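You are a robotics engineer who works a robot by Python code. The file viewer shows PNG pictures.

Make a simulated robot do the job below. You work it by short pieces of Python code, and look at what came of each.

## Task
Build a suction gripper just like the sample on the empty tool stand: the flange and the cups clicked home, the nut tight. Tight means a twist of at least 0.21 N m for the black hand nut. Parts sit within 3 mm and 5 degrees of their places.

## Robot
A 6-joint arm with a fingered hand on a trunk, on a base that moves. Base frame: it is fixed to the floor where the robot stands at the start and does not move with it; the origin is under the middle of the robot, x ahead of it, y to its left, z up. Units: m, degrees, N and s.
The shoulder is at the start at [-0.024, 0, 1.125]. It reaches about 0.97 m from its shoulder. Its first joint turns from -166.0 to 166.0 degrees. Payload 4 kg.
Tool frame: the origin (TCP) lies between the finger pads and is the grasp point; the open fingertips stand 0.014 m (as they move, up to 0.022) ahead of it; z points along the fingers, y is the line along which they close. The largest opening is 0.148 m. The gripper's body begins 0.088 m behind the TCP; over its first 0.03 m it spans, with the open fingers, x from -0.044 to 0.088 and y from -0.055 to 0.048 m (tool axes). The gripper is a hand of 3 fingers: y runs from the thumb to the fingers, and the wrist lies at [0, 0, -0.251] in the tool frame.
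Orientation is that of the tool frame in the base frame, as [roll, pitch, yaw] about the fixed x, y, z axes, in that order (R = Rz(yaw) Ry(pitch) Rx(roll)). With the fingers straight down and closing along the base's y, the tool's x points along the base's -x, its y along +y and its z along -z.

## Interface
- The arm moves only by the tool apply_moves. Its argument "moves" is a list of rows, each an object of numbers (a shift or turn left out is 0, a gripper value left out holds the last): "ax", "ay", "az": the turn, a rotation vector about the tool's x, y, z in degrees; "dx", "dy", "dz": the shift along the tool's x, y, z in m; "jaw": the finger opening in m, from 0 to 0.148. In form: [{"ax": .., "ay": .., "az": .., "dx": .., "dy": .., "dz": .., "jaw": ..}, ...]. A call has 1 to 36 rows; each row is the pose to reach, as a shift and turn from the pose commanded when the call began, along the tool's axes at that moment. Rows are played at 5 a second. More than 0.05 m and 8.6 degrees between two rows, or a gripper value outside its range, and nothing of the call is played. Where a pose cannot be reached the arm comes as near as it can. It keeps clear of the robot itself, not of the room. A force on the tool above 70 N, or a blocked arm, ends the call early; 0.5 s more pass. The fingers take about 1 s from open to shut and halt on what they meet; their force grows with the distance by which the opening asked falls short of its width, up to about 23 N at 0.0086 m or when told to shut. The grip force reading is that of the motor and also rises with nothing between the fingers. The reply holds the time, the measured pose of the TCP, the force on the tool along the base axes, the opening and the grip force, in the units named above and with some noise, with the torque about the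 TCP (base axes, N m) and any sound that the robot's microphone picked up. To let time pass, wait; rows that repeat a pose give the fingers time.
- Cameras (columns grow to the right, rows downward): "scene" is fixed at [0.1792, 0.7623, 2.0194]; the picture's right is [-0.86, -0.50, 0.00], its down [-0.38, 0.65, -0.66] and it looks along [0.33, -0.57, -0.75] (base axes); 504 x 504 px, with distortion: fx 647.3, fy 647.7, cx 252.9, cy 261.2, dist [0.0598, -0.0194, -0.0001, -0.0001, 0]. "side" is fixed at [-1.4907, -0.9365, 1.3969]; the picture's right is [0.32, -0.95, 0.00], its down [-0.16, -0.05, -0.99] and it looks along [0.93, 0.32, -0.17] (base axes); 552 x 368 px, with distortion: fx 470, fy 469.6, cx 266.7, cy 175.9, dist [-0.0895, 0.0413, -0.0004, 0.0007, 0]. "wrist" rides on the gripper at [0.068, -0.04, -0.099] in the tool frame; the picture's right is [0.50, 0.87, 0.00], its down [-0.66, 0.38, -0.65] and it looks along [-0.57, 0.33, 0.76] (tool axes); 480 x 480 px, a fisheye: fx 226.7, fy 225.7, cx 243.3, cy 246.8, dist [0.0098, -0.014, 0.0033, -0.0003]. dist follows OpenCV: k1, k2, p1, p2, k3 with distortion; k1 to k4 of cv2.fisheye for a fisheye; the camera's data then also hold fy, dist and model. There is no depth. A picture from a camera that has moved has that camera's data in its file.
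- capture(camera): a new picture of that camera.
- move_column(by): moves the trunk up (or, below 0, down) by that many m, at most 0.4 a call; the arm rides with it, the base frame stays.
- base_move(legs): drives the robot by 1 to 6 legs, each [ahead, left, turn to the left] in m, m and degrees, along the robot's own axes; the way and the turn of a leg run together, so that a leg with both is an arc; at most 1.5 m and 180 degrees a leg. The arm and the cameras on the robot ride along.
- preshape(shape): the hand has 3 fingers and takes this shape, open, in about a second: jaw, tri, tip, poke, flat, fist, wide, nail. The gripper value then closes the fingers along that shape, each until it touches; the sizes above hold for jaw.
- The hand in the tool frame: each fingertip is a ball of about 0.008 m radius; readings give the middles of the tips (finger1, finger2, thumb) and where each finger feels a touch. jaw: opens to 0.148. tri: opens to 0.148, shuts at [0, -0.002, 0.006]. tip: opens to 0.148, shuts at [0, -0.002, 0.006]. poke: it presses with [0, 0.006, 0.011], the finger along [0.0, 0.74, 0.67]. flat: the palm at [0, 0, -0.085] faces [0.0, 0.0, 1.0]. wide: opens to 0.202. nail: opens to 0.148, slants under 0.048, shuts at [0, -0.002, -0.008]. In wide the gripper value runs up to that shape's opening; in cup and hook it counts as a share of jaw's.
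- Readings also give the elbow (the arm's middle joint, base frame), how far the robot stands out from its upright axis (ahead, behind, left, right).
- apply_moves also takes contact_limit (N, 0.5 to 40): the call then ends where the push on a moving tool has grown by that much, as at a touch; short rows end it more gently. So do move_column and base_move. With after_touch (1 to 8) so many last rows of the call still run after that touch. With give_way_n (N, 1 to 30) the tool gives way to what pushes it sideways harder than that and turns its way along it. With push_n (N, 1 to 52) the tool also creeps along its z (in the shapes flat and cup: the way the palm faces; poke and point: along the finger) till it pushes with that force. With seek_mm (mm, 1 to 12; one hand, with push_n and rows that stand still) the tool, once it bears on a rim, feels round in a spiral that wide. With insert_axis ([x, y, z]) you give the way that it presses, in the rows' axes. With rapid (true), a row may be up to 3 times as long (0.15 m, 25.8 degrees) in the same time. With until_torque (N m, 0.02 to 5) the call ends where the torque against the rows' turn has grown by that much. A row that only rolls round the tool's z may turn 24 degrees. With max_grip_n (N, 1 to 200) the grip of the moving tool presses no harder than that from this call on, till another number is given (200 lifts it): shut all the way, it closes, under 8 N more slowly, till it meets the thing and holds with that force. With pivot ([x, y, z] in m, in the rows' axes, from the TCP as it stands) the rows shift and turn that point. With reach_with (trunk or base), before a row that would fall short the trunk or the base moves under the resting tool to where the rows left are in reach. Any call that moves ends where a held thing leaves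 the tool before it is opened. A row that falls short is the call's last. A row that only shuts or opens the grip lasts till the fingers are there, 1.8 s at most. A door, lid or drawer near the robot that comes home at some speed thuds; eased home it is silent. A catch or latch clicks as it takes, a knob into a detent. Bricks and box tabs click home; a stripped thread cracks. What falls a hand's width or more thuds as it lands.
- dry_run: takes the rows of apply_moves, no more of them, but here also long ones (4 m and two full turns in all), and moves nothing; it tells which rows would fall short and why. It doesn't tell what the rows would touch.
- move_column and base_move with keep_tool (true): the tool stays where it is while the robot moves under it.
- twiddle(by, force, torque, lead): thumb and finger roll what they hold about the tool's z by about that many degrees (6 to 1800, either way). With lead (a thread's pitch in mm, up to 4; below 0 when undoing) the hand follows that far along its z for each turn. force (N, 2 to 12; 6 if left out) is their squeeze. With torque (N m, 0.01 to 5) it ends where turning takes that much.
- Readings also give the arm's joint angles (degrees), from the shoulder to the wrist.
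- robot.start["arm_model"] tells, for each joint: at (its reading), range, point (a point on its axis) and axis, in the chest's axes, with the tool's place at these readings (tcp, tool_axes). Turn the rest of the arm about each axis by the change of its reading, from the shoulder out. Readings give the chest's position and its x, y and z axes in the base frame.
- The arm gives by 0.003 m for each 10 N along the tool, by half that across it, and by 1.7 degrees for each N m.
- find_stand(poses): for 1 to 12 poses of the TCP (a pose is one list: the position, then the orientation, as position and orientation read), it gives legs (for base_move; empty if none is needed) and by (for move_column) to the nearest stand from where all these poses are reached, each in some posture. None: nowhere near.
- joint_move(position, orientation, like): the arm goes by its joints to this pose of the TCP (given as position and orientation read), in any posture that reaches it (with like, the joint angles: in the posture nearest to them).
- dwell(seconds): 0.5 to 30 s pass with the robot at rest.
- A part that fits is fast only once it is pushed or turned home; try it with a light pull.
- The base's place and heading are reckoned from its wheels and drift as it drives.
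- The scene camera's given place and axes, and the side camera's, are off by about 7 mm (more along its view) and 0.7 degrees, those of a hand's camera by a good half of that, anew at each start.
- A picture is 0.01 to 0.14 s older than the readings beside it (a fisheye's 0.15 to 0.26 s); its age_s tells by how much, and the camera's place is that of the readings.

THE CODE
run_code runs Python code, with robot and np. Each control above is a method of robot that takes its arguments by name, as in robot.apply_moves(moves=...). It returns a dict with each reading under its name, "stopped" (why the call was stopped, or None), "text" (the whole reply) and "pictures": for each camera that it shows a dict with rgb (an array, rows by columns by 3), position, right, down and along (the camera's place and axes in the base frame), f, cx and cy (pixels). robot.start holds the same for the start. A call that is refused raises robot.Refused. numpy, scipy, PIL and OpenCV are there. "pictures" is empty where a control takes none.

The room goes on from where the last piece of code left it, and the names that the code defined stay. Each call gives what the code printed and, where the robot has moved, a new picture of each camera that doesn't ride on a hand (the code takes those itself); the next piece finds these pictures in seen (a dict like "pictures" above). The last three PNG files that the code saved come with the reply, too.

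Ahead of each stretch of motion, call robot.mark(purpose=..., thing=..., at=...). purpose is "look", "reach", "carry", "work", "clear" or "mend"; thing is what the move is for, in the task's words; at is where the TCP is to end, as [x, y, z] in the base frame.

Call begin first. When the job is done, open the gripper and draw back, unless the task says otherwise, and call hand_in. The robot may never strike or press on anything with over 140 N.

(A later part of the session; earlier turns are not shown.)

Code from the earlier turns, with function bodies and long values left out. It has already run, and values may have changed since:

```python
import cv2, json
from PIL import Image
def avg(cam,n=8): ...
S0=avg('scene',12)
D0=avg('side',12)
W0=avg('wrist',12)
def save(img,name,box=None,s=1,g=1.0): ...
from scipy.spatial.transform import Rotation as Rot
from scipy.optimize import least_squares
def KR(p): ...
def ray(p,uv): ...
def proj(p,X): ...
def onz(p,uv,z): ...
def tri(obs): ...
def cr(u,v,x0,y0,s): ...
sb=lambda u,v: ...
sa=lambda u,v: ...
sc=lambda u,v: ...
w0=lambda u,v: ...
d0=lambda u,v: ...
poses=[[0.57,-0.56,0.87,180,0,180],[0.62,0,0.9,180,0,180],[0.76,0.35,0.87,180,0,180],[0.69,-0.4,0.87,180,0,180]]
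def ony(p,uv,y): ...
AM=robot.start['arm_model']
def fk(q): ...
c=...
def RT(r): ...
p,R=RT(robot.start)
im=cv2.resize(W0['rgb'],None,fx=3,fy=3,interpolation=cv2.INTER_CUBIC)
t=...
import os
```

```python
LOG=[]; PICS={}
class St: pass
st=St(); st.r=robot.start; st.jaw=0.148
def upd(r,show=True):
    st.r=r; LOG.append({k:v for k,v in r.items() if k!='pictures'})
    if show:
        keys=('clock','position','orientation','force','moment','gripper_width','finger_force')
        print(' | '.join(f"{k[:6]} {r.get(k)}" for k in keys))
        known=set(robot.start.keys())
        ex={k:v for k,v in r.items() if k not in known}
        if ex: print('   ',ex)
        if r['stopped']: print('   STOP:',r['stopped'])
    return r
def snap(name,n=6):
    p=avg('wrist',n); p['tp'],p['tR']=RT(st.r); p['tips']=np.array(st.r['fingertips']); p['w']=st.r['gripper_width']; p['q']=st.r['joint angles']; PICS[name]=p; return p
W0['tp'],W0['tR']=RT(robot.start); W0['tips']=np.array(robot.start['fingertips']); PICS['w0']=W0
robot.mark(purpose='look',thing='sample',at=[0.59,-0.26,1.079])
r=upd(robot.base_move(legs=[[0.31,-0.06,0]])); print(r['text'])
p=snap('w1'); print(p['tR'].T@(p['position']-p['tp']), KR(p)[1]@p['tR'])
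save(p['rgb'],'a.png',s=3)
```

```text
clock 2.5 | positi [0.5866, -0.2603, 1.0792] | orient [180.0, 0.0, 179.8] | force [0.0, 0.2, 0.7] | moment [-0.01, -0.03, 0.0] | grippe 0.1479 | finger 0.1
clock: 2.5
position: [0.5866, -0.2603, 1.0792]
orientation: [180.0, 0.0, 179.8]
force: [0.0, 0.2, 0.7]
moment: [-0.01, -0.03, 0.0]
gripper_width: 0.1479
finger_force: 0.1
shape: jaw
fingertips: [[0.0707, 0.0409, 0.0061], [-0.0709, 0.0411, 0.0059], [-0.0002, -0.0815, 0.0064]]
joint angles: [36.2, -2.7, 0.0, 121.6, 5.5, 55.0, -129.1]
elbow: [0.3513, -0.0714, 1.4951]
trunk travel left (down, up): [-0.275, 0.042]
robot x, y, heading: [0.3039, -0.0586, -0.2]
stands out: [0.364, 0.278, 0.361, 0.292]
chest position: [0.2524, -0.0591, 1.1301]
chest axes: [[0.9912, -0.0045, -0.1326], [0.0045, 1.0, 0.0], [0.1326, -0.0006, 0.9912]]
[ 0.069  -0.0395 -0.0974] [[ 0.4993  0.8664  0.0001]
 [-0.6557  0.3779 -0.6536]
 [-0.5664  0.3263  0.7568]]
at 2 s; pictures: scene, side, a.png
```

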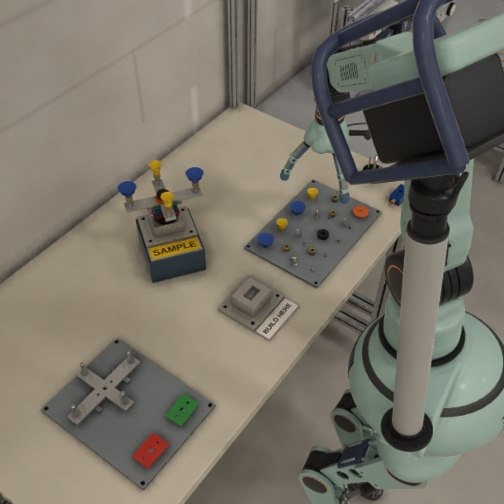

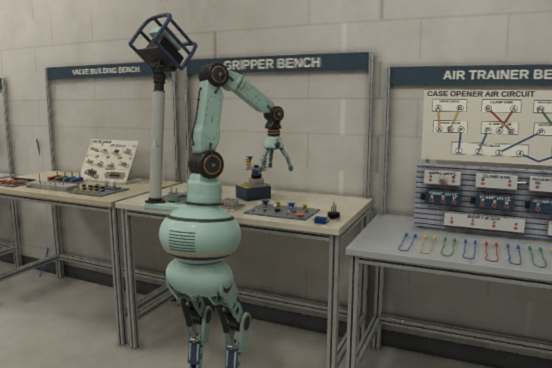

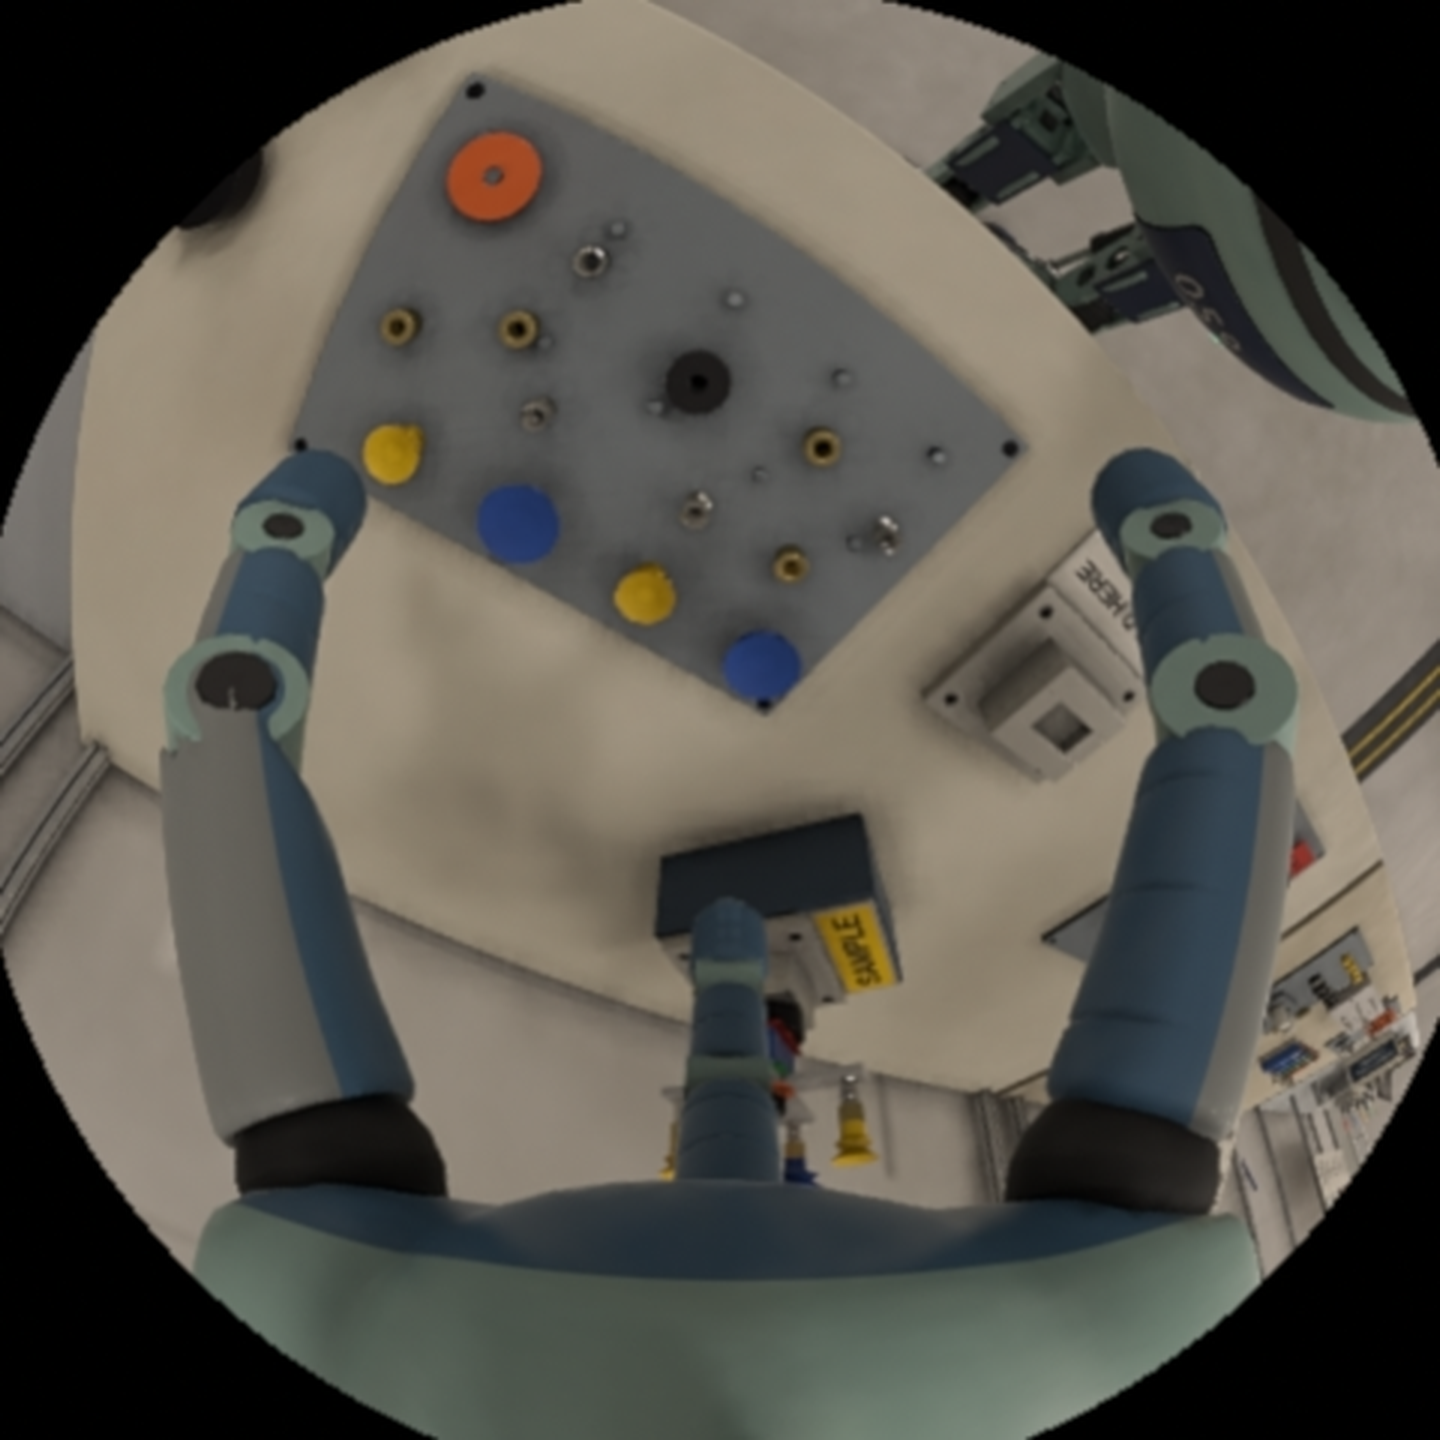

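```python
print(PICS['w1']['position']-W0['position'])
def Rd(yaw,tilt=None):
    R=Rot.from_euler('xyz',[180,0,yaw],degrees=True).as_matrix()
    return R
CAMt=np.array([0.068,-0.04,-0.099]); CAMR=KR(PICS['w1'])[1]@PICS['w1']['tR']
def fake(pos,R):
    p=dict(W0); Rc=CAMR@R.T; p['position']=np.array(pos)+R@CAMt; p['right'],p['down'],p['along']=Rc; return p
ax=np.radians(48.7); u=np.array([np.cos(ax),np.sin(ax),0]); v=np.array([-u[1],u[0],0]); c=np.array([0.9,-0.068,0])
pts=[c+[0,0,z] for z in np.arange(.95,1.04,.01)]+[c+d+[0,0,z] for d in (u*.077,-u*.077,v*.056,-v*.056) for z in np.arange(1.01,1.08,.01)]+[[0.642,-0.022,.885],[0.685,0.023,.858],[0.608,.031,.858],[.5986,-.065,.858]]
ims=[]
for pos,yaw in (([0.71,-0.075,1.05],180),([0.72,-0.10,1.05],125),([0.72,-0.03,1.05],165),([0.71,-0.09,1.06],120)):
    im=PICS['w1']['rgb'].copy()
    for q in proj(fake(pos,Rd(yaw)),np.array(pts)): cv2.circle(im,tuple(q.round().astype(int)),2,(255,0,0),-1)
    ims.append(im)
Image.fromarray(np.vstack([np.hstack(ims[:2]),np.hstack(ims[2:])])).save('a.png')
fc=lambda u,v:cr(u,v,345,140,12)
print(onz(S0,fc(287,325),.88),onz(S0,fc(403,410),.88),onz(S0,fc(345,368),.88))
```

```text
[ 0.3058 -0.0589 -0.0006]
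[ 0.5915 -0.5601  0.88  ] [ 0.5577 -0.5463  0.88  ] [ 0.5745 -0.553   0.88  ]
at 2 s; pictures: a.png
```

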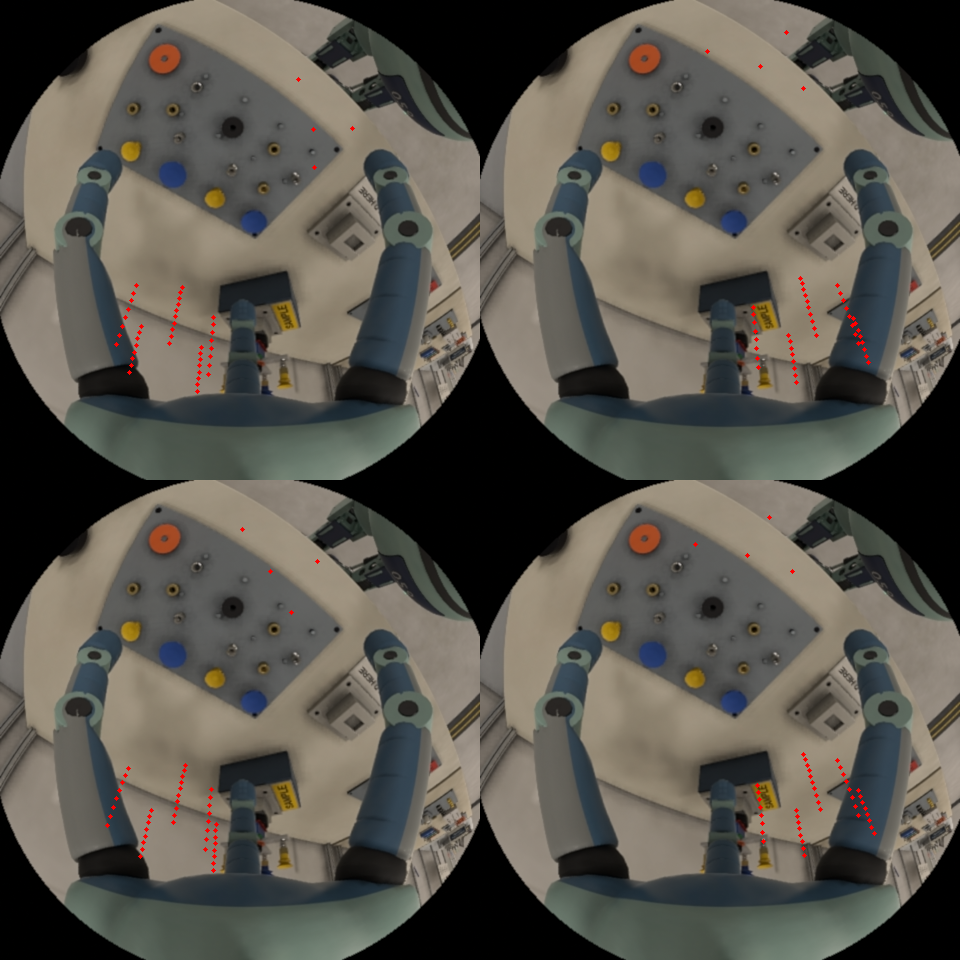

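```python
def campose(p):
    R=KR(p)[1].T@CAMR; return p['position']-R@CAMt,R
def yaw_of(R): return np.degrees(np.arctan2(R[1,0],R[0,0]))%360
def polyline(P,rad):
    # corner-rounded path through way points (first 3 columns: position)
    P=[np.array(p,float) for p in P]; out=[P[0]]
    for i in range(1,len(P)-1):
        a,b,c=P[i-1],P[i],P[i+1]; la=np.linalg.norm((b-a)[:3]); lc=np.linalg.norm((c-b)[:3])
        fa=min(0.5,rad/max(la,1e-9)); fc_=min(0.5,rad/max(lc,1e-9))
        s=b+(a-b)*fa; e=b+(c-b)*fc_
        for t in np.linspace(0,1,12): out.append((1-t)**2*s+2*t*(1-t)*b+t*t*e)
    out.append(P[-1]); return np.array(out)
def rows_from(poses,base=None):
    p0,R0=base if base is not None else st.cmd
    rows=[]
    for p,R,j in poses:
        d=R0.T@(np.array(p)-p0); a=Rot.from_matrix(R0.T@R).as_rotvec(degrees=True)
        row=dict(dx=float(d[0]),dy=float(d[1]),dz=float(d[2]),ax=float(a[0]),ay=float(a[1]),az=float(a[2]))
        if j is not None: row['jaw']=float(np.clip(j,0,0.148))
        rows.append(row)
    return rows
def plan(wps,vmax=0.042,wmax=8.0,rad=0.04,jmax=0.03):
    # wps: list of (pos, yaw, jaw); yaw is continuous from st.yaw
    p0,R0=st.cmd
    P=[np.r_[p0,st.yaw,st.jaw]]+[np.r_[w[0],w[1],w[2]] for w in wps]
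    L=polyline(P,rad); d=np.diff(L,axis=0)
    cost=np.maximum.reduce([np.linalg.norm(d[:,:3],axis=1)/vmax,np.abs(d[:,3])/wmax,np.abs(d[:,4])/jmax])
    s=np.r_[0,np.cumsum(cost+1e-9)]; T=s[-1]
    n=int(np.ceil(T+1.5)) if T>1.5 else max(1,int(np.ceil(T*2)))
    w=np.ones(n)
    if n>=4: w[0]=0.5; w[-1]=0.3; w[-2]=0.7
    t=np.cumsum(w)/w.sum()*T
    Q=np.array([np.interp(t,s,L[:,k]) for k in range(5)]).T
    return Q
def play(Q,jaw=True,show=True,**kw):
    poses=[(q[:3],Rd(q[3]),q[4] if jaw else None) for q in Q]
    r=robot.apply_moves(moves=rows_from(poses),**kw); upd(r,show)
    st.cmd=(np.array(Q[-1][:3]),Rd(Q[-1][3])); st.yaw=Q[-1][3]
    if jaw: st.jaw=Q[-1][4]
    if r['stopped'] or 'push_n' in kw or 'give_way_n' in kw:
        st.cmd=RT(r); y=yaw_of(st.cmd[1]); st.yaw=st.yaw+(y-st.yaw+180)%360-180; print('   (commanded pose taken from the reading)')
    return r
def go(wps,dry=False,vmax=0.042,wmax=8.0,rad=0.04,**kw):
    Q=plan(wps,vmax,wmax,rad)
    if dry:
        print(len(Q),robot.dry_run(moves=rows_from([(q[:3],Rd(q[3]),q[4]) for q in Q]))['text']); return
    return play(Q,**kw)
def rep(p):
    cp,cR=campose(p); print('cam-TCP',cp,Rot.from_matrix(cR).as_euler('xyz',degrees=True).round(2),' read-cam mm',((p['tp']-cp)*1e3).round(1),' cmd-cam mm',((st.cmd[0]-cp)*1e3).round(1),'q',p['q'])
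print(campose(W0),campose(PICS['w1']))
st.cmd=RT(st.r); st.cmd=(st.cmd[0],Rd(179.9)); st.yaw=179.9
go([([0.70,-0.072,1.055],177,0.148)],dry=True)
robot.mark(purpose='look',thing='sample',at=[0.70,-0.072,1.055])
go([([0.70,-0.072,1.055],177,0.148)])
p=snap('w2',10); rep(p)
save(p['rgb'],'a.png',s=3)
save(p['rgb'][::-1,::-1],'b.png',(240,70,390,260),7,0.75)
```

```text
(array([ 0.2796, -0.2008,  1.0781]), array([[-1.    , -0.0016, -0.0003],
       [-0.0016,  1.    , -0.0018],
       [ 0.0003, -0.0018, -1.    ]])) (array([ 0.5856, -0.2598,  1.0776]), array([[-1.    ,  0.0035, -0.    ],
       [ 0.0035,  1.    ,  0.    ],
       [-0.    , -0.    , -1.    ]]))
7 every row is in reach
fingertips at the last pose, as now bent (base frame): [[0.632, -0.029, 1.048], [0.773, -0.036, 1.048], [0.696, -0.155, 1.048]]
clock 4.2 | positi [0.6993, -0.0744, 1.054] | orient [-179.8, 0.2, 177.1] | force [-0.7, -0.4, -0.6] | moment [-0.02, 0.01, -0.01] | grippe 0.1479 | finger 0.1
    {"joints allow a turn about the tool's z of": [260.0, -80.0]}
cam-TCP [ 0.6996 -0.0727  1.054 ] [-179.78    0.15  176.95]  read-cam mm [-0.3 -1.7 -0. ]  cmd-cam mm [0.4 0.7 1. ] q [1.8, 5.0, 0.0, 114.5, 0.1, 52.8, -89.0]
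at 4 s; pictures: scene, side, a.png, b.png
```

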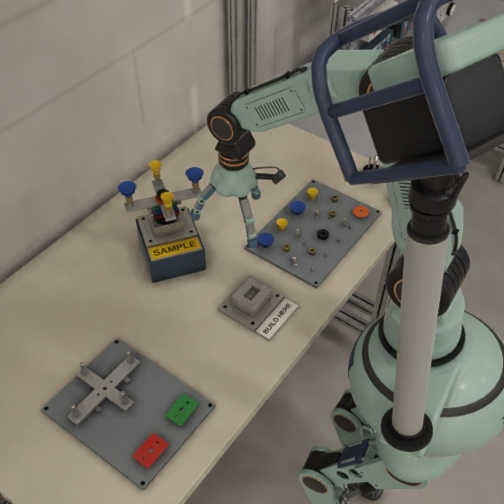

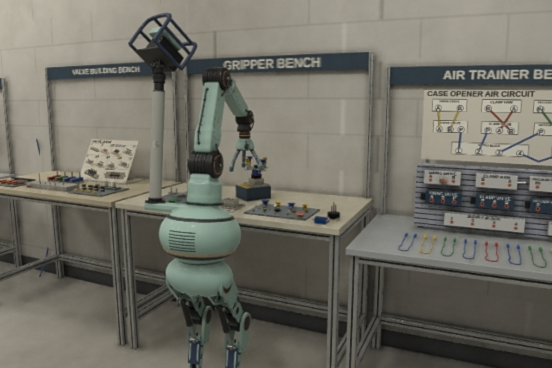

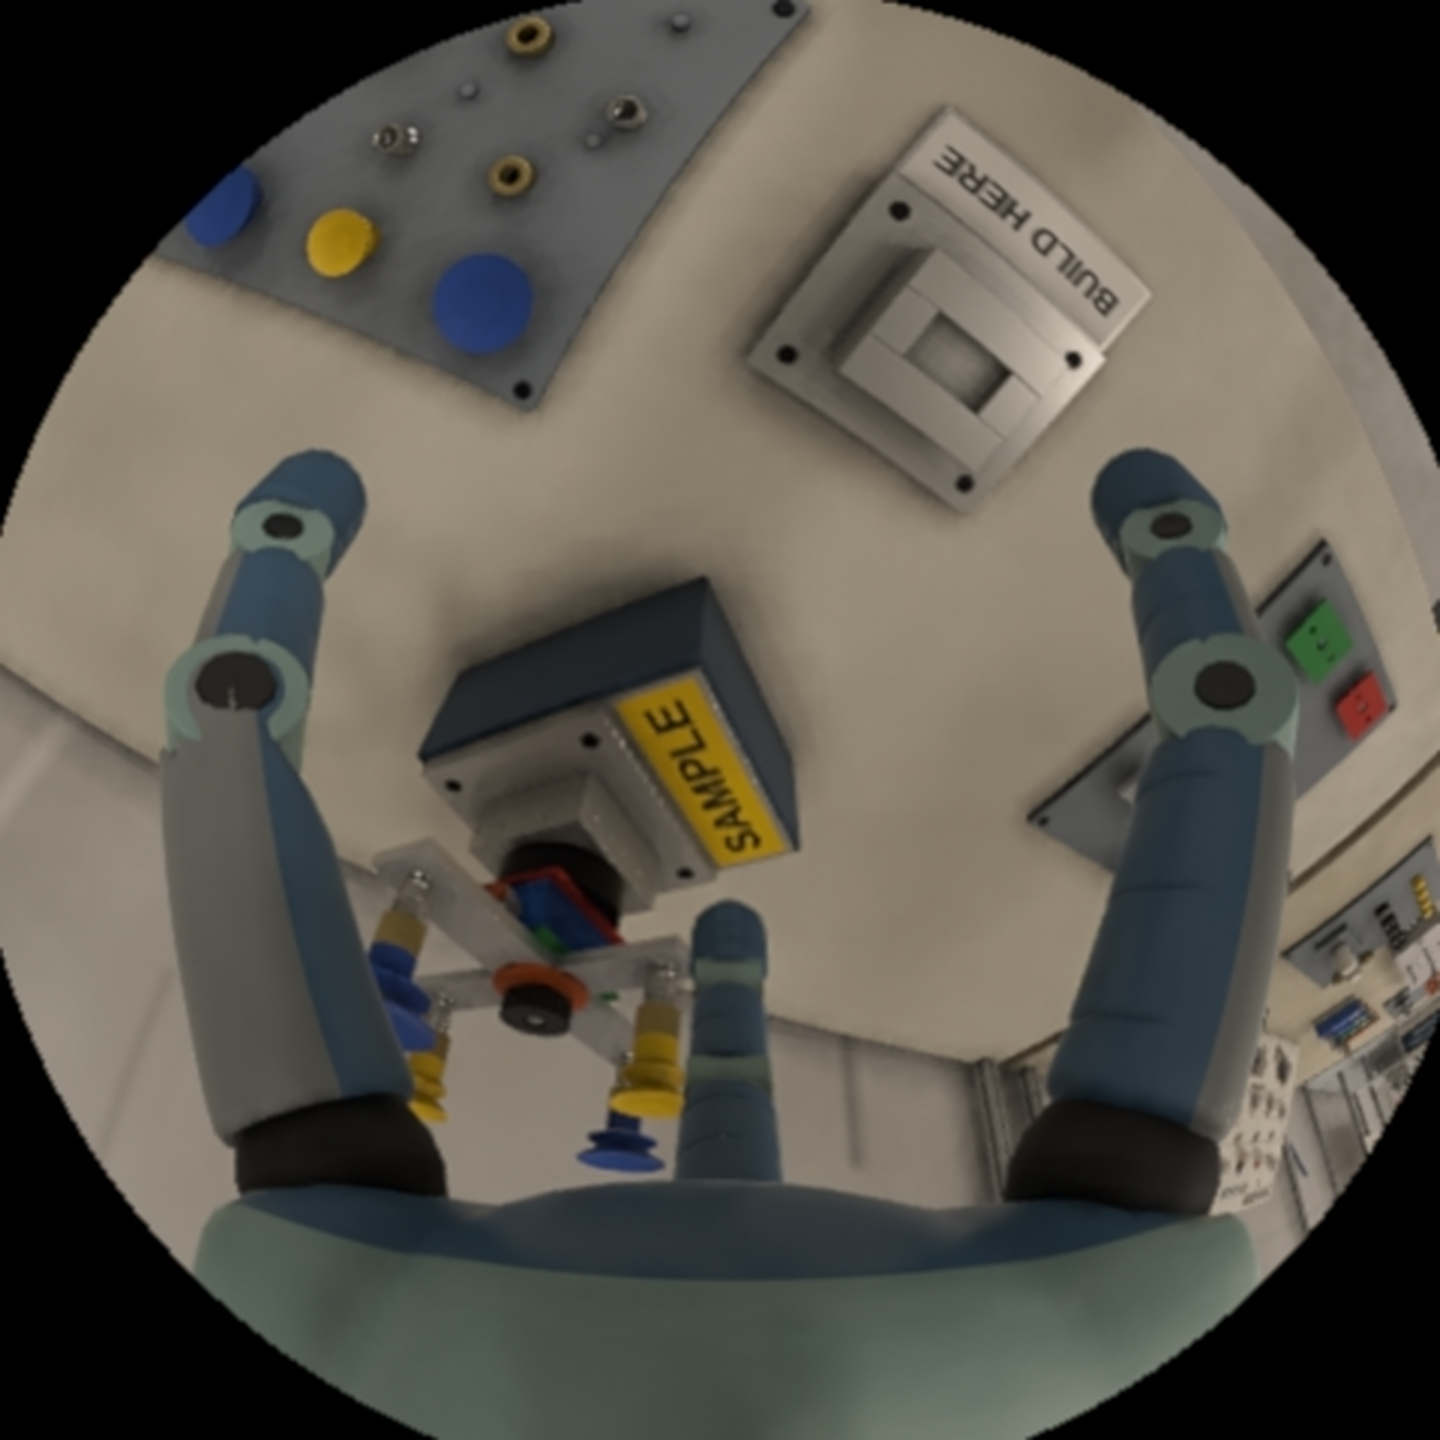

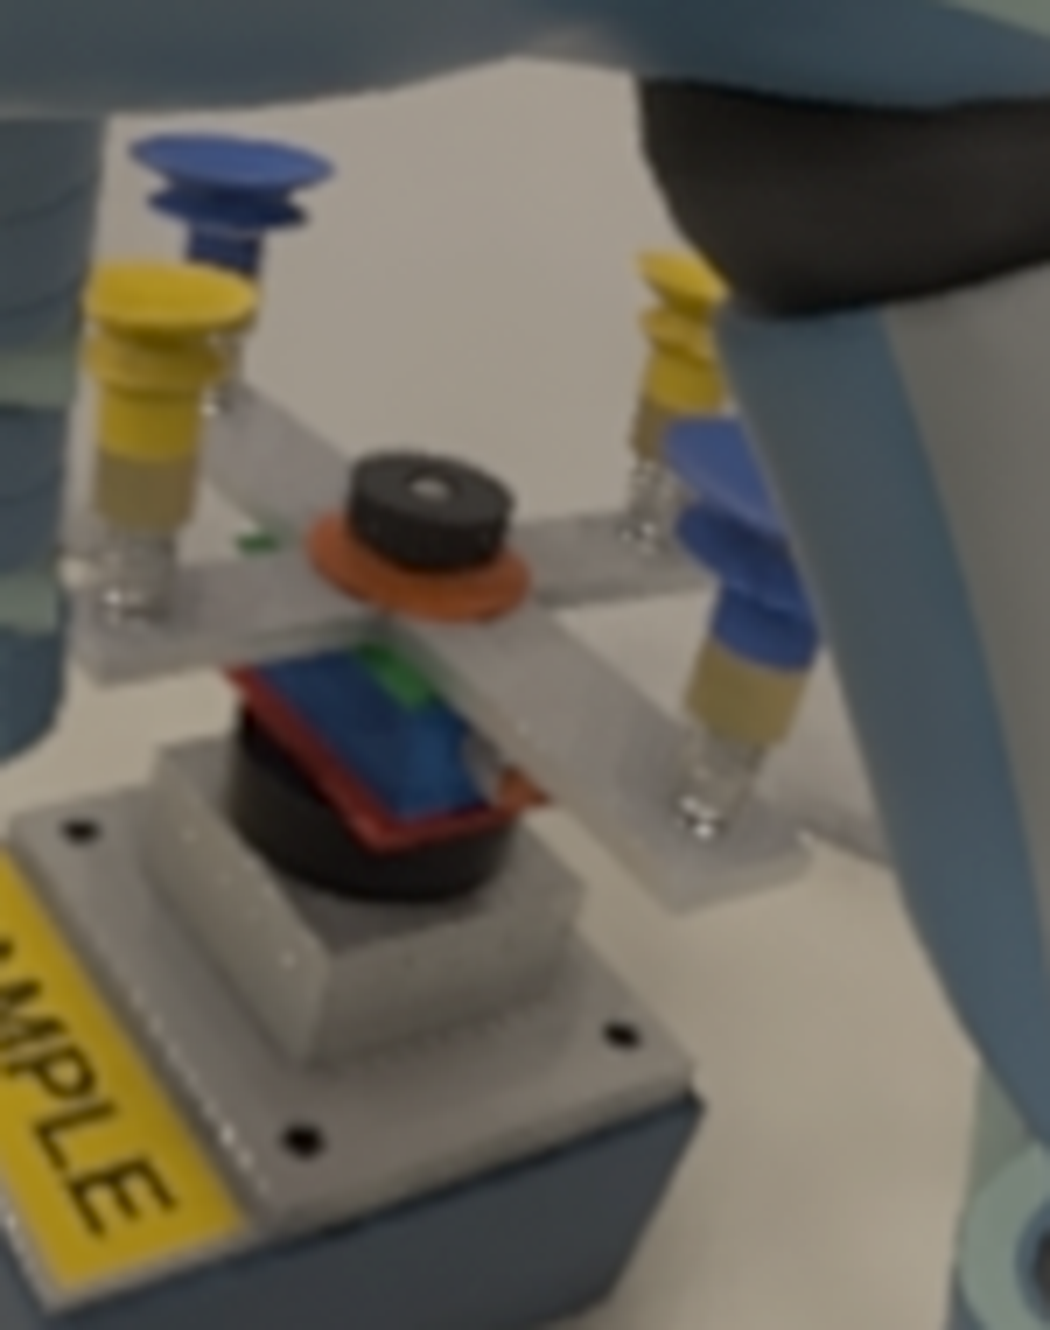

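```python
robot.mark(purpose='reach',thing='flange',at=[0.572,-0.555,0.875])
wp=[([0.62,-0.40,1.03],125,0.148),([0.572,-0.553,0.975],98,0.12)]
go(wp,dry=True,rad=0.1)
go(wp,rad=0.1)
p=snap('w3',10); rep(p)
save(p['rgb'],'a.png',s=3)
```

```text
14 every row is in reach
fingertips at the last pose, as now bent (base frame): [[0.602, -0.478, 0.968], [0.621, -0.619, 0.968], [0.49, -0.565, 0.968]]
clock 7.5 | positi [0.5706, -0.554, 0.9751] | orient [179.9, -0.1, 98.0] | force [0.1, 0.9, 0.3] | moment [0.01, -0.02, 0.0] | grippe 0.1191 | finger 0.0
    {"joints allow a turn about the tool's z of": [240.0, -100.0]}
cam-TCP [ 0.5712 -0.5542  0.9742] [179.89   0.04  98.17]  read-cam mm [-0.6  0.2  0.9]  cmd-cam mm [0.8 1.2 0.8] q [60.9, 35.8, 0.0, 85.1, 8.2, 55.7, -73.7]
at 8 s; pictures: scene, side, a.png
```

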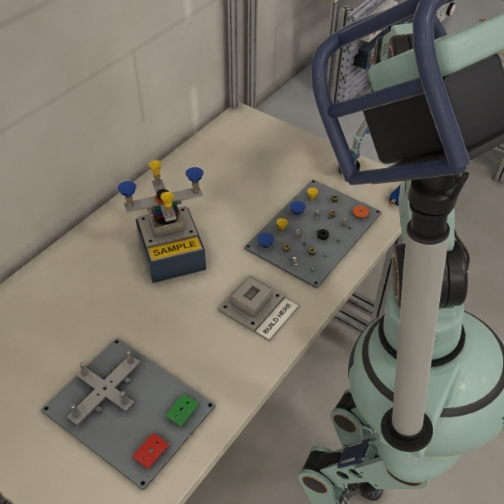

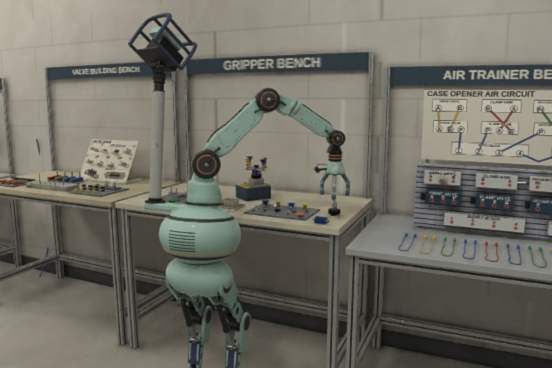

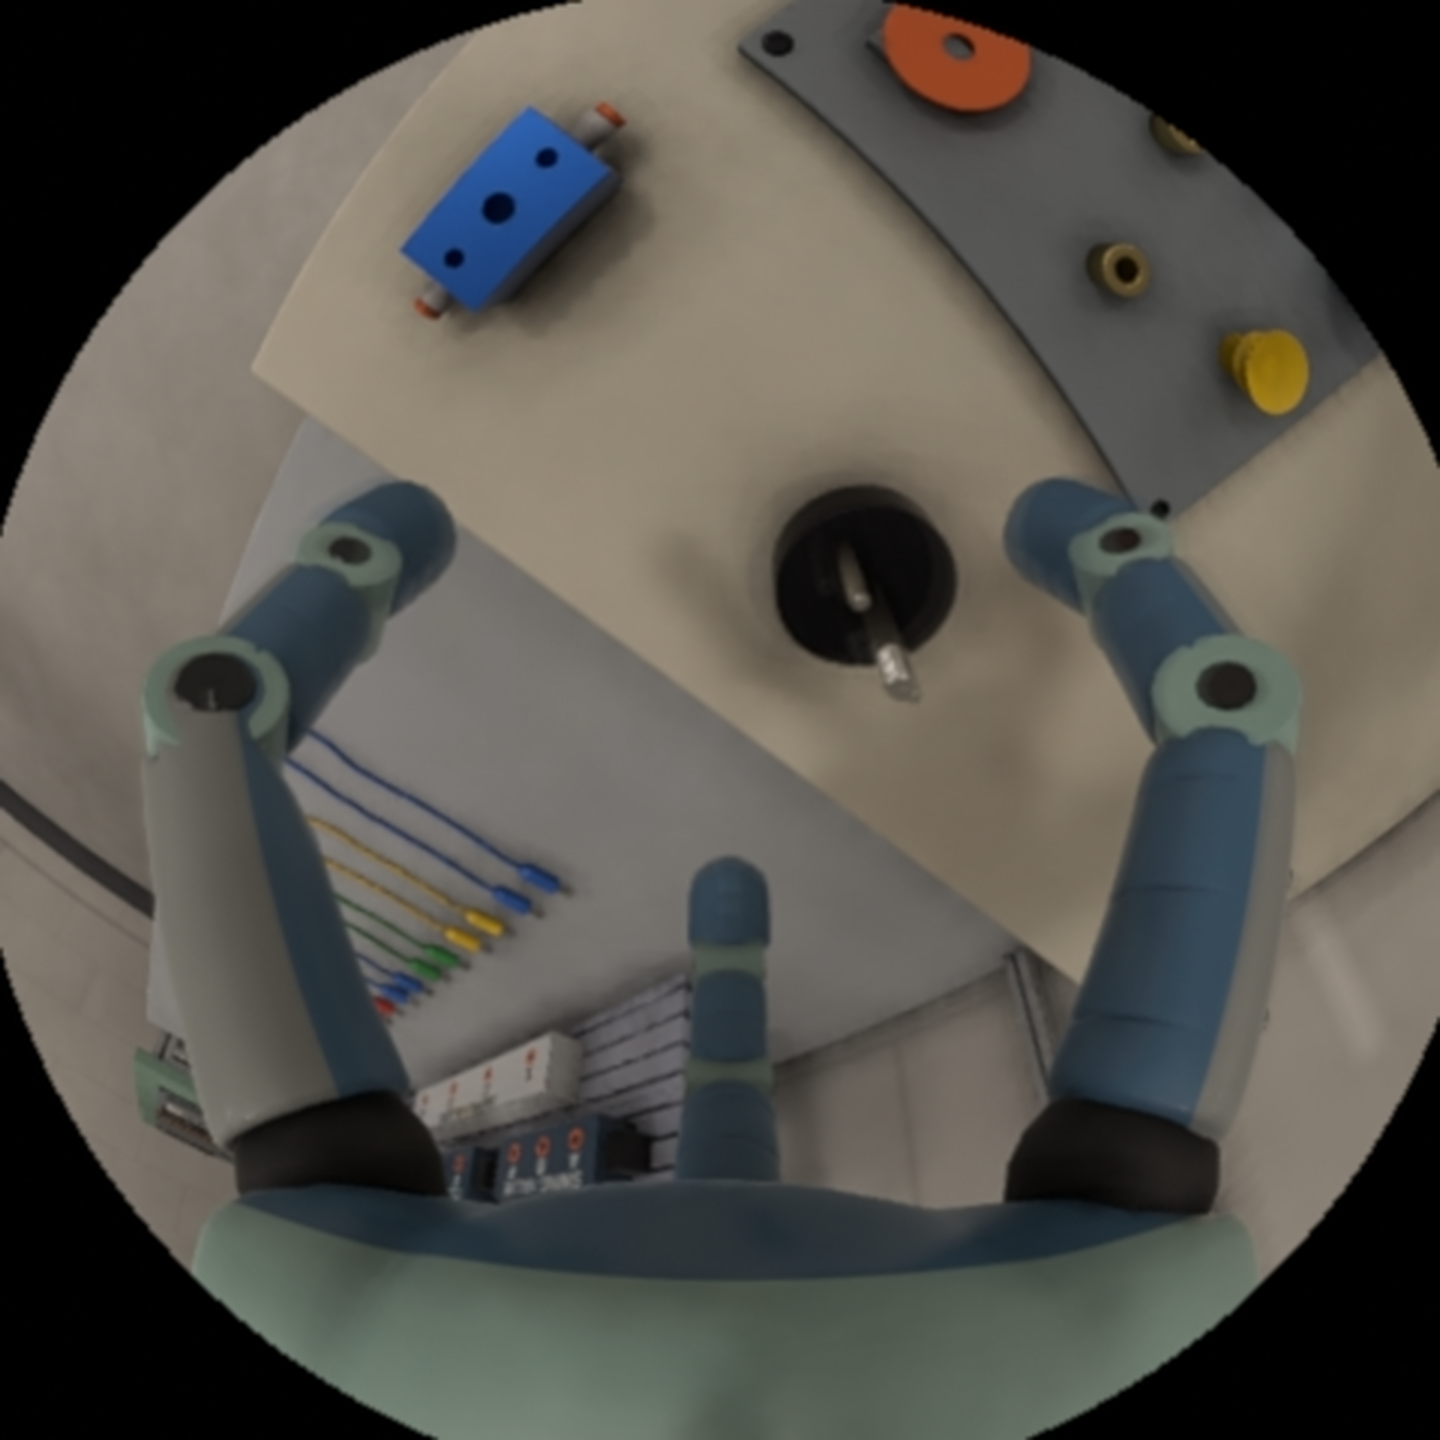

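```python
from scipy import ndimage as ndi
def lin(p): return (p['rgb'].astype(float)/255.)
def blob(p,uv,r=5,sign=-1):
    g=lin(p).mean(2); uv=np.array(uv,float)
    for it in range(4):
        x0,y0=np.round(uv).astype(int); R_=int(r+2)
        ys,xs=np.mgrid[max(0,y0-R_):min(g.shape[0],y0+R_+1),max(0,x0-R_):min(g.shape[1],x0+R_+1)]
        v=g[ys,xs]*sign; d=np.hypot(xs-uv[0],ys-uv[1])
        bg=np.median(v[(d>r-1)&(d<=r+0.5)]); pk=v[d<=r*.6].max()
        w=np.clip((v-bg)/(pk-bg)-0.3,0,0.5)*(d<=r)
        uv=np.array([(w*xs).sum(),(w*ys).sum()])/w.sum()
    return uv
t3=lambda u,v:cr(u,v,0,0,3)
OBS={}
def add(pic,name,uv,r=5,ref=True):
    p=PICS[pic]; q=blob(p,uv,r) if ref else np.array(uv,float); OBS[(pic,name)]=q
    if np.linalg.norm(q-uv)>1.2: print('moved',pic,name,q-uv)
PICS['S0']=S0
for n,uv in dict(T3=(475,90),T2=(300,444),T4=(1010,448),Ba=(1046,611),Bd=(950,698),Bb=(1129,695)).items(): add('w1',n,t3(*uv),4)
for n,uv in dict(T1=(522,390),Ba=(899,210),Bd=(787,354),Bb=(1073,359),Bc=(964,483),Sa=(590,740),Sd=(453,786),Sb=(685,873),Ua=(1326,559),Ud=(1042,820)).items(): add('w2',n,t3(*uv),5 if n[0]!='U' else 3)
for n,uv in dict(T3=(778,43),T2=(1160,509)).items(): add('w3',n,t3(*uv),7 if n=='T3' else 4.5)
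for n,uv in dict(T4=(620,796),Ba=(686,882),Bd=(636,926),Bb=(786,923)).items(): add('w0',n,t3(*uv),3)
for n,uv in dict(T1=sb(191,530),T2=sb(517,207),T3=sb(838,357),T4=sb(529,714),Bc=sb(75,833),Bb=sb(213,915),Ba=sb(337,777),Sc=sa(259,470),Sd=sa(497,417),Sb=sa(302,606),Sa=sa(547,549),Ua=sc(1080,481),Ud=sc(519,100),Uc=sc(97,500),Ub=sc(676,948)).items(): add('S0',n,uv,3)
add('w1','Sa',t3(795,937),3); add('w1','Sb',t3(828,999),3)
add('w1','sl1',t3(397,327),3.5); add('w3','sl1',t3(1127,269),5)
add('w1','sl3',t3(822,448),3.5); add('w2','sl3',t3(528,34),4)
add('w1','sl4',t3(790,567),3); add('w2','sl4',t3(510,175),4)
add('w1','wash',t3(493,176),ref=False); add('w3','wash',t3(958,46),ref=False)
for n in sorted(set(k[1] for k in OBS)):
    o=[(PICS[a],uv) for (a,b),uv in OBS.items() if b==n and a not in('S0','w0')]
    if len(o)>1: print(n,*tri(o), onz(S0,OBS[('S0',n)],tri(o)[0][2]) if ('S0',n) in OBS else '')
```

```text
moved w2 Ud [-0.9894 -1.004 ]
Ba [ 0.5794 -0.0634  0.8688] [[0.1, -0.0], [-0.2, 0.1]] [ 0.5947 -0.0572  0.8688]
Bb [0.5898 0.0332 0.8683] [[0.3, -0.0], [-0.4, 0.1]] [0.6043 0.0375 0.8683]
Bd [ 0.6559 -0.0715  0.8678] [[0.1, -0.0], [-0.1, 0.0]] 
Sa [ 0.8218 -0.0788  0.9379] [[0.3, -0.3], [-0.2, 0.2]] [ 0.8349 -0.0734  0.9379]
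Sb [ 0.8861 -0.0056  0.9369] [[0.3, -0.4], [-0.2, 0.3]] [ 0.8991 -0.0017  0.9369]
T2 [ 0.6782 -0.453   0.8765] [[0.4, -0.4], [0.4, 0.8]] [ 0.6957 -0.4367  0.8765]
T3 [ 0.4911 -0.4338  0.8764] [[0.0, -0.0], [0.0, 0.0]] [ 0.5042 -0.4163  0.8764]
sl1 [ 0.6009 -0.416   0.8869] [[0.2, -0.3], [0.3, 0.4]] 
sl3 [ 0.571  -0.2223  0.8789] [[-0.1, 0.0], [0.1, -0.0]] 
sl4 [ 0.63   -0.2018  0.8771] [[-0.1, 0.1], [0.1, -0.1]] 
wash [ 0.5248 -0.4036  0.885 ] [[0.1, -0.2], [0.4, 0.3]]
at 8 s; pictures: none, as the robot has not moved
```

```python
HE=np.zeros(6)   # hand-eye correction: shift in tool frame (m), rotation in tool frame (rad)
def rv(a): return Rot.from_rotvec(a).as_matrix()
def mk(p,pos,Rc):
    q=dict(p); q['position']=pos; q['right'],q['down'],q['along']=Rc; return q
def corr(p,he=None,d=None,base=None):
    he=HE if he is None else he
    tp,tR=campose(p)
    if d is not None: tp=tp+d[:3]; tR=rv(d[3:])@tR
    if base is not None:
        Rb=rv([0,0,base[2]]); tp=Rb@tp+[base[0],base[1],0]; tR=Rb@tR
    q=mk(p,tp+tR@(CAMt+he[:3]),(tR@rv(he[3:])@CAMR.T).T); q['TP']=tp; q['TR']=tR; return q
GROUPS=[['T1','T2','T3','T4'],['Ba','Bb','Bc','Bd'],['Sa','Sb','Sc','Sd'],['Ua','Ub','Uc','Ud']]
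LM={}
def BA(sp=0.0004,sr=0.0012,verbose=True,extra=None):
    global HE,LM,DP,SC,BASE0
    names=sorted(set(k[1] for k in OBS)); pics=sorted(set(k[0] for k in OBS if k[0]!='S0'))
    X0=[]
    for n in names:
        if n in LM: X0.append(LM[n]); continue
        o=[(corr(PICS[a]),uv) for (a,b),uv in OBS.items() if b==n and a not in('S0','w0')]
        if len(o)>1: X0.append(tri(o)[0])
        else: X0.append(onz(*(o[0] if o else (S0,OBS[('S0',n)])),0.935 if n[0]=='S' else 0.865))
    bypic={a:[(names.index(b),uv) for (aa,b),uv in OBS.items() if aa==a] for a in pics+['S0']}
    def unpack(x): return x[:6],x[6:12],x[12:15],x[15:15+6*len(pics)].reshape(-1,6),x[15+6*len(pics):].reshape(-1,3)
    def res(x,det=False):
        he,s,b,D,X=unpack(x); out=[he[:3]/0.004,he[3:]/0.007,s[:3]/0.03,s[3:]/0.03,b/[0.03,0.03,0.03],(D[:,:3]/sp).ravel(),(D[:,3:]/sr).ravel()]; dd={}
        for a in pics+['S0']:
            if a=='S0': q=mk(S0,S0['position']+s[:3],KR(S0)[1]@rv(s[3:]).T)
            else: q=corr(PICS[a],he,D[pics.index(a)],b if a=='w0' else None)
            idx=[i for i,_ in bypic[a]]; e=proj(q,X[idx])-np.array([uv for _,uv in bypic[a]]); out.append(e.ravel()/0.25)
            dd[a]={names[i]:ee.round(2).tolist() for i,ee in zip(idx,e)}
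        for g in GROUPS+[['T1','T3','Ua','Uc']]:
            z=np.array([X[names.index(n),2] for n in g if n in names]); out.append((z-z.mean())/0.0001)
        if extra: out.append(extra(he,dict(zip(names,X))))
        return dd if det else np.concatenate(out)
    x0=np.r_[HE,np.zeros(9+6*len(pics)),np.ravel(X0)]
    s=least_squares(res,x0,x_scale=1e-3,loss='soft_l1',f_scale=2.0)
    he,SC,BASE0,D,X=unpack(s.x); HE=he.copy(); LM=dict(zip(names,X)); DP=dict(zip(pics,D))
    C=np.linalg.inv(s.jac.T@s.jac); sd=np.sqrt(np.diag(C))
    print('cost',round(s.cost,1),'n',len(s.fun),len(x0),'HE mm',HE[:3]*1e3,'deg',np.degrees(HE[3:]),'\n sd',sd[:3]*1e3,np.degrees(sd[3:6]),'base',BASE0)
    if verbose:
        for a,v in res(s.x,True).items(): print(a,v, (DP[a]*[1e3,1e3,1e3,57.3,57.3,57.3]).round(2) if a in DP else '')
        for n in names: print(n,LM[n],(sd[15+6*len(pics):].reshape(-1,3)[names.index(n)]*1e3).round(1))
BA()
```

```text
cost 11.2 n 153 99 HE mm [-0.5886  3.1628  0.0332] deg [-0.1311 -0.6001  0.0841] 
 sd [1.0388 1.191  3.9654] [0.1204 0.1386 0.1618] base [-0.0017  0.0056 -0.0053]
w0 {'T4': [-0.02, 0.02], 'Ba': [0.05, 0.06], 'Bd': [0.06, -0.12], 'Bb': [-0.09, -0.01]} [-0.    0.   -0.05 -0.    0.01 -0.  ]
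w1 {'T3': [-0.16, -0.1], 'T2': [0.32, 0.04], 'T4': [0.02, 0.01], 'Ba': [0.0, 0.08], 'Bd': [0.06, 0.0], 'Bb': [0.1, -0.08], 'Sa': [0.0, -0.03], 'Sb': [-0.08, 0.03], 'sl1': [-0.04, 0.08], 'sl3': [-0.05, 0.03], 'sl4': [-0.05, 0.03], 'wash': [0.03, -0.1]} [0.02 0.05 0.09 0.02 0.02 0.03]
w2 {'T1': [-0.1, -0.02], 'Ba': [-0.02, -0.02], 'Bd': [-0.07, 0.04], 'Bb': [-0.01, 0.03], 'Bc': [-0.02, -0.03], 'Sa': [0.03, -0.01], 'Sd': [0.01, 0.01], 'Sb': [0.08, -0.08], 'Ua': [-0.27, -0.18], 'Ud': [0.25, 0.54], 'sl3': [0.04, -0.04], 'sl4': [0.03, -0.03]} [-0.03 -0.03 -0.02 -0.   -0.04  0.02]
w3 {'T3': [0.09, -0.15], 'T2': [-0.21, 0.13], 'sl1': [-0.03, -0.05], 'wash': [0.04, 0.05]} [ 0.02 -0.02 -0.03 -0.    0.01 -0.05]
S0 {'T1': [-0.08, 0.28], 'T2': [-0.11, 0.15], 'T3': [0.06, -0.23], 'T4': [0.03, -0.02], 'Bc': [-0.05, 0.03], 'Bb': [-0.07, -0.01], 'Ba': [0.11, -0.03], 'Sc': [-0.0, -0.0], 'Sd': [0.02, -0.03], 'Sb': [-0.04, -0.05], 'Sa': [-0.01, -0.08], 'Ua': [-0.08, 0.21], 'Ud': [0.22, -0.2], 'Uc': [-0.0, -0.0], 'Ub': [-0.0, -0.0]} 
Ba [ 0.5836 -0.0602  0.8708] [1.2 1.1 4.1]
Bb [0.5938 0.0357 0.8709] [1.4 1.4 4.1]
Bc [0.6698 0.0274 0.8709] [1.5 1.5 4.1]
Bd [ 0.6595 -0.0683  0.8709] [1.3 1.2 4.1]
Sa [ 0.8236 -0.076   0.9422] [1.8 1.5 4.1]
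Sb [ 0.8874 -0.0035  0.9422] [2.  1.8 4.1]
Sc [ 0.9446 -0.0539  0.9422] [2.3 2.  4.1]
Sd [ 0.8814 -0.1263  0.9422] [2.  1.6 4.1]
T1 [ 0.7195 -0.1612  0.8682] [1.4 1.2 4.1]
T2 [ 0.6879 -0.454   0.8682] [1.6 1.1 4.1]
T3 [ 0.494  -0.4335  0.8682] [0.8 0.7 4.1]
T4 [ 0.5254 -0.1397  0.8682] [1.  1.  4.1]
Ua [0.5676 0.251  0.8682] [1.8 2.  4.1]
Ub [0.5888 0.4445 0.8682] [2.4 2.6 4.1]
Uc [0.8435 0.4166 0.8682] [2.8 2.9 4.1]
Ud [0.8225 0.2217 0.8682] [2.2 2.3 4.1]
sl1 [ 0.6074 -0.4155  0.8797] [1.3 0.8 4.2]
sl3 [ 0.5749 -0.2183  0.879 ] [1.  0.9 4.1]
sl4 [ 0.6338 -0.1978  0.8784] [1.1 1.  4.1]
wash [ 0.5288 -0.4025  0.8772] [0.9 0.7 4.2]
at 8 s; pictures: none, as the robot has not moved
```

```python
def cam(name):
    if name=='S0': return mk(S0,S0['position']+SC[:3],KR(S0)[1]@rv(SC[3:]).T)
    return corr(PICS[name],HE,DP.get(name),BASE0 if name=='w0' else None)
def sample(p,X):
    uv=proj(p,X.reshape(-1,3)).reshape(X.shape[:-1]+(2,)).astype(np.float32)
    return cv2.remap(p['rgb'],uv[...,0],uv[...,1],cv2.INTER_CUBIC)
def gam(im,g): return (255*(im/255.)**g).astype(np.uint8)
def rect(p,c,half=0.04,n=600,g=0.8,grid=0.01,ang=0):
    # top view: picture up = +x, left = +y (turned by ang)
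    t=np.linspace(half,-half,n); A,B=np.meshgrid(t,t,indexing='ij'); ca,sa_=np.cos(np.radians(ang)),np.sin(np.radians(ang))
    X=np.stack([c[0]+A*ca-B*sa_,c[1]+A*sa_+B*ca,np.full_like(A,c[2])],-1); im=gam(sample(p,X),g).copy()
    if grid:
        for a in np.arange(-int(half/grid),int(half/grid)+1)*grid:
            for b in np.arange(-int(half/grid),int(half/grid)+1)*grid:
                cv2.drawMarker(im,(int(round((half-b)/2/half*(n-1))),int(round((half-a)/2/half*(n-1)))),(255,0,255) if abs(a)+abs(b)<1e-6 else (0,255,255),cv2.MARKER_CROSS,7,1)
    return im
def view(p,c,half=0.04,n=600,g=0.8,pts=None,up=(0,0,1)):
    # upright pinhole view centred on c, with overlay points
    c=np.array(c,float); d=c-p['position']; D=np.linalg.norm(d); d/=D; r=np.cross(d,up); r/=np.linalg.norm(r); dn=np.cross(d,r)
    t=np.linspace(-half,half,n); A,B=np.meshgrid(t,t); X=c+A[...,None]*r+B[...,None]*dn
    im=gam(sample(p,X),g).copy()
    if pts is not None:
        Y=np.array(pts)-p['position']; s=D/(Y@d); u=((Y@r)*s+half)/2/half*(n-1); v=((Y@dn)*s+half)/2/half*(n-1)
        for a,b in zip(u,v):
            if 0<=a<n-1 and 0<=b<n-1: im[int(round(b)):int(round(b))+2,int(round(a)):int(round(a))+2]=(0,255,0)
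    view.back=lambda u,v: proj(p,c+(u/(n-1)*2-1)*half*r+(v/(n-1)*2-1)*half*dn)
    return im
def circ(c,r,n=40,R=np.eye(3)):
    a=np.linspace(0,2*np.pi,n,endpoint=False); return np.array(c)+np.c_[r*np.cos(a),r*np.sin(a),0*a]@R.T
def seg(a,b,n=12): return np.linspace(np.array(a,float),np.array(b,float),n)
def rectp(c,ang,L,W,n=12):
    u=np.array([np.cos(np.radians(ang)),np.sin(np.radians(ang)),0]);v=np.array([-u[1],u[0],0]); c=np.array(c,float)
    q=[c+u*L/2+v*W/2,c-u*L/2+v*W/2,c-u*L/2-v*W/2,c+u*L/2-v*W/2]; return np.vstack([seg(q[i],q[(i+1)%4],n) for i in range(4)])
def show(ims,name='a.png',cols=2):
    while len(ims)%cols: ims=ims+[np.zeros_like(ims[0])]
    Image.fromarray(np.vstack([np.hstack(ims[i:i+cols]) for i in range(0,len(ims),cols)])).save(name)
tip=tri([(cam('w3'),t3(906,692)),(cam('S0'),fc(377,185)),(cam('w0'),t3(41,661))]); print('stud tip',tip)
c=tip[0]-[0,0,0.04]
show([view(cam(n),c,0.055,g=0.55) for n in ('w3','S0','w0','w1')])
Bc=np.mean([LM[n] for n in('Ba','Bb','Bc','Bd')],0); ang=np.degrees(np.arctan2(*((LM['Bb']+LM['Bc']-LM['Ba']-LM['Bd'])[[1,0]]))); print(Bc,ang)
show([rect(cam(n),Bc+[0,0,dz],0.045,ang=ang-90) for dz in (0.020,0.026) for n in ('w1','w2')],'b.png')
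```

```text
stud tip (array([ 0.568 , -0.5406,  0.9548]), [[-50.5, -34.7], [-4.2, -2.9], [-0.1, 12.1]])
[ 0.6267 -0.0163  0.8709] 83.90214440179727
at 8 s; pictures: a.png, b.png
```

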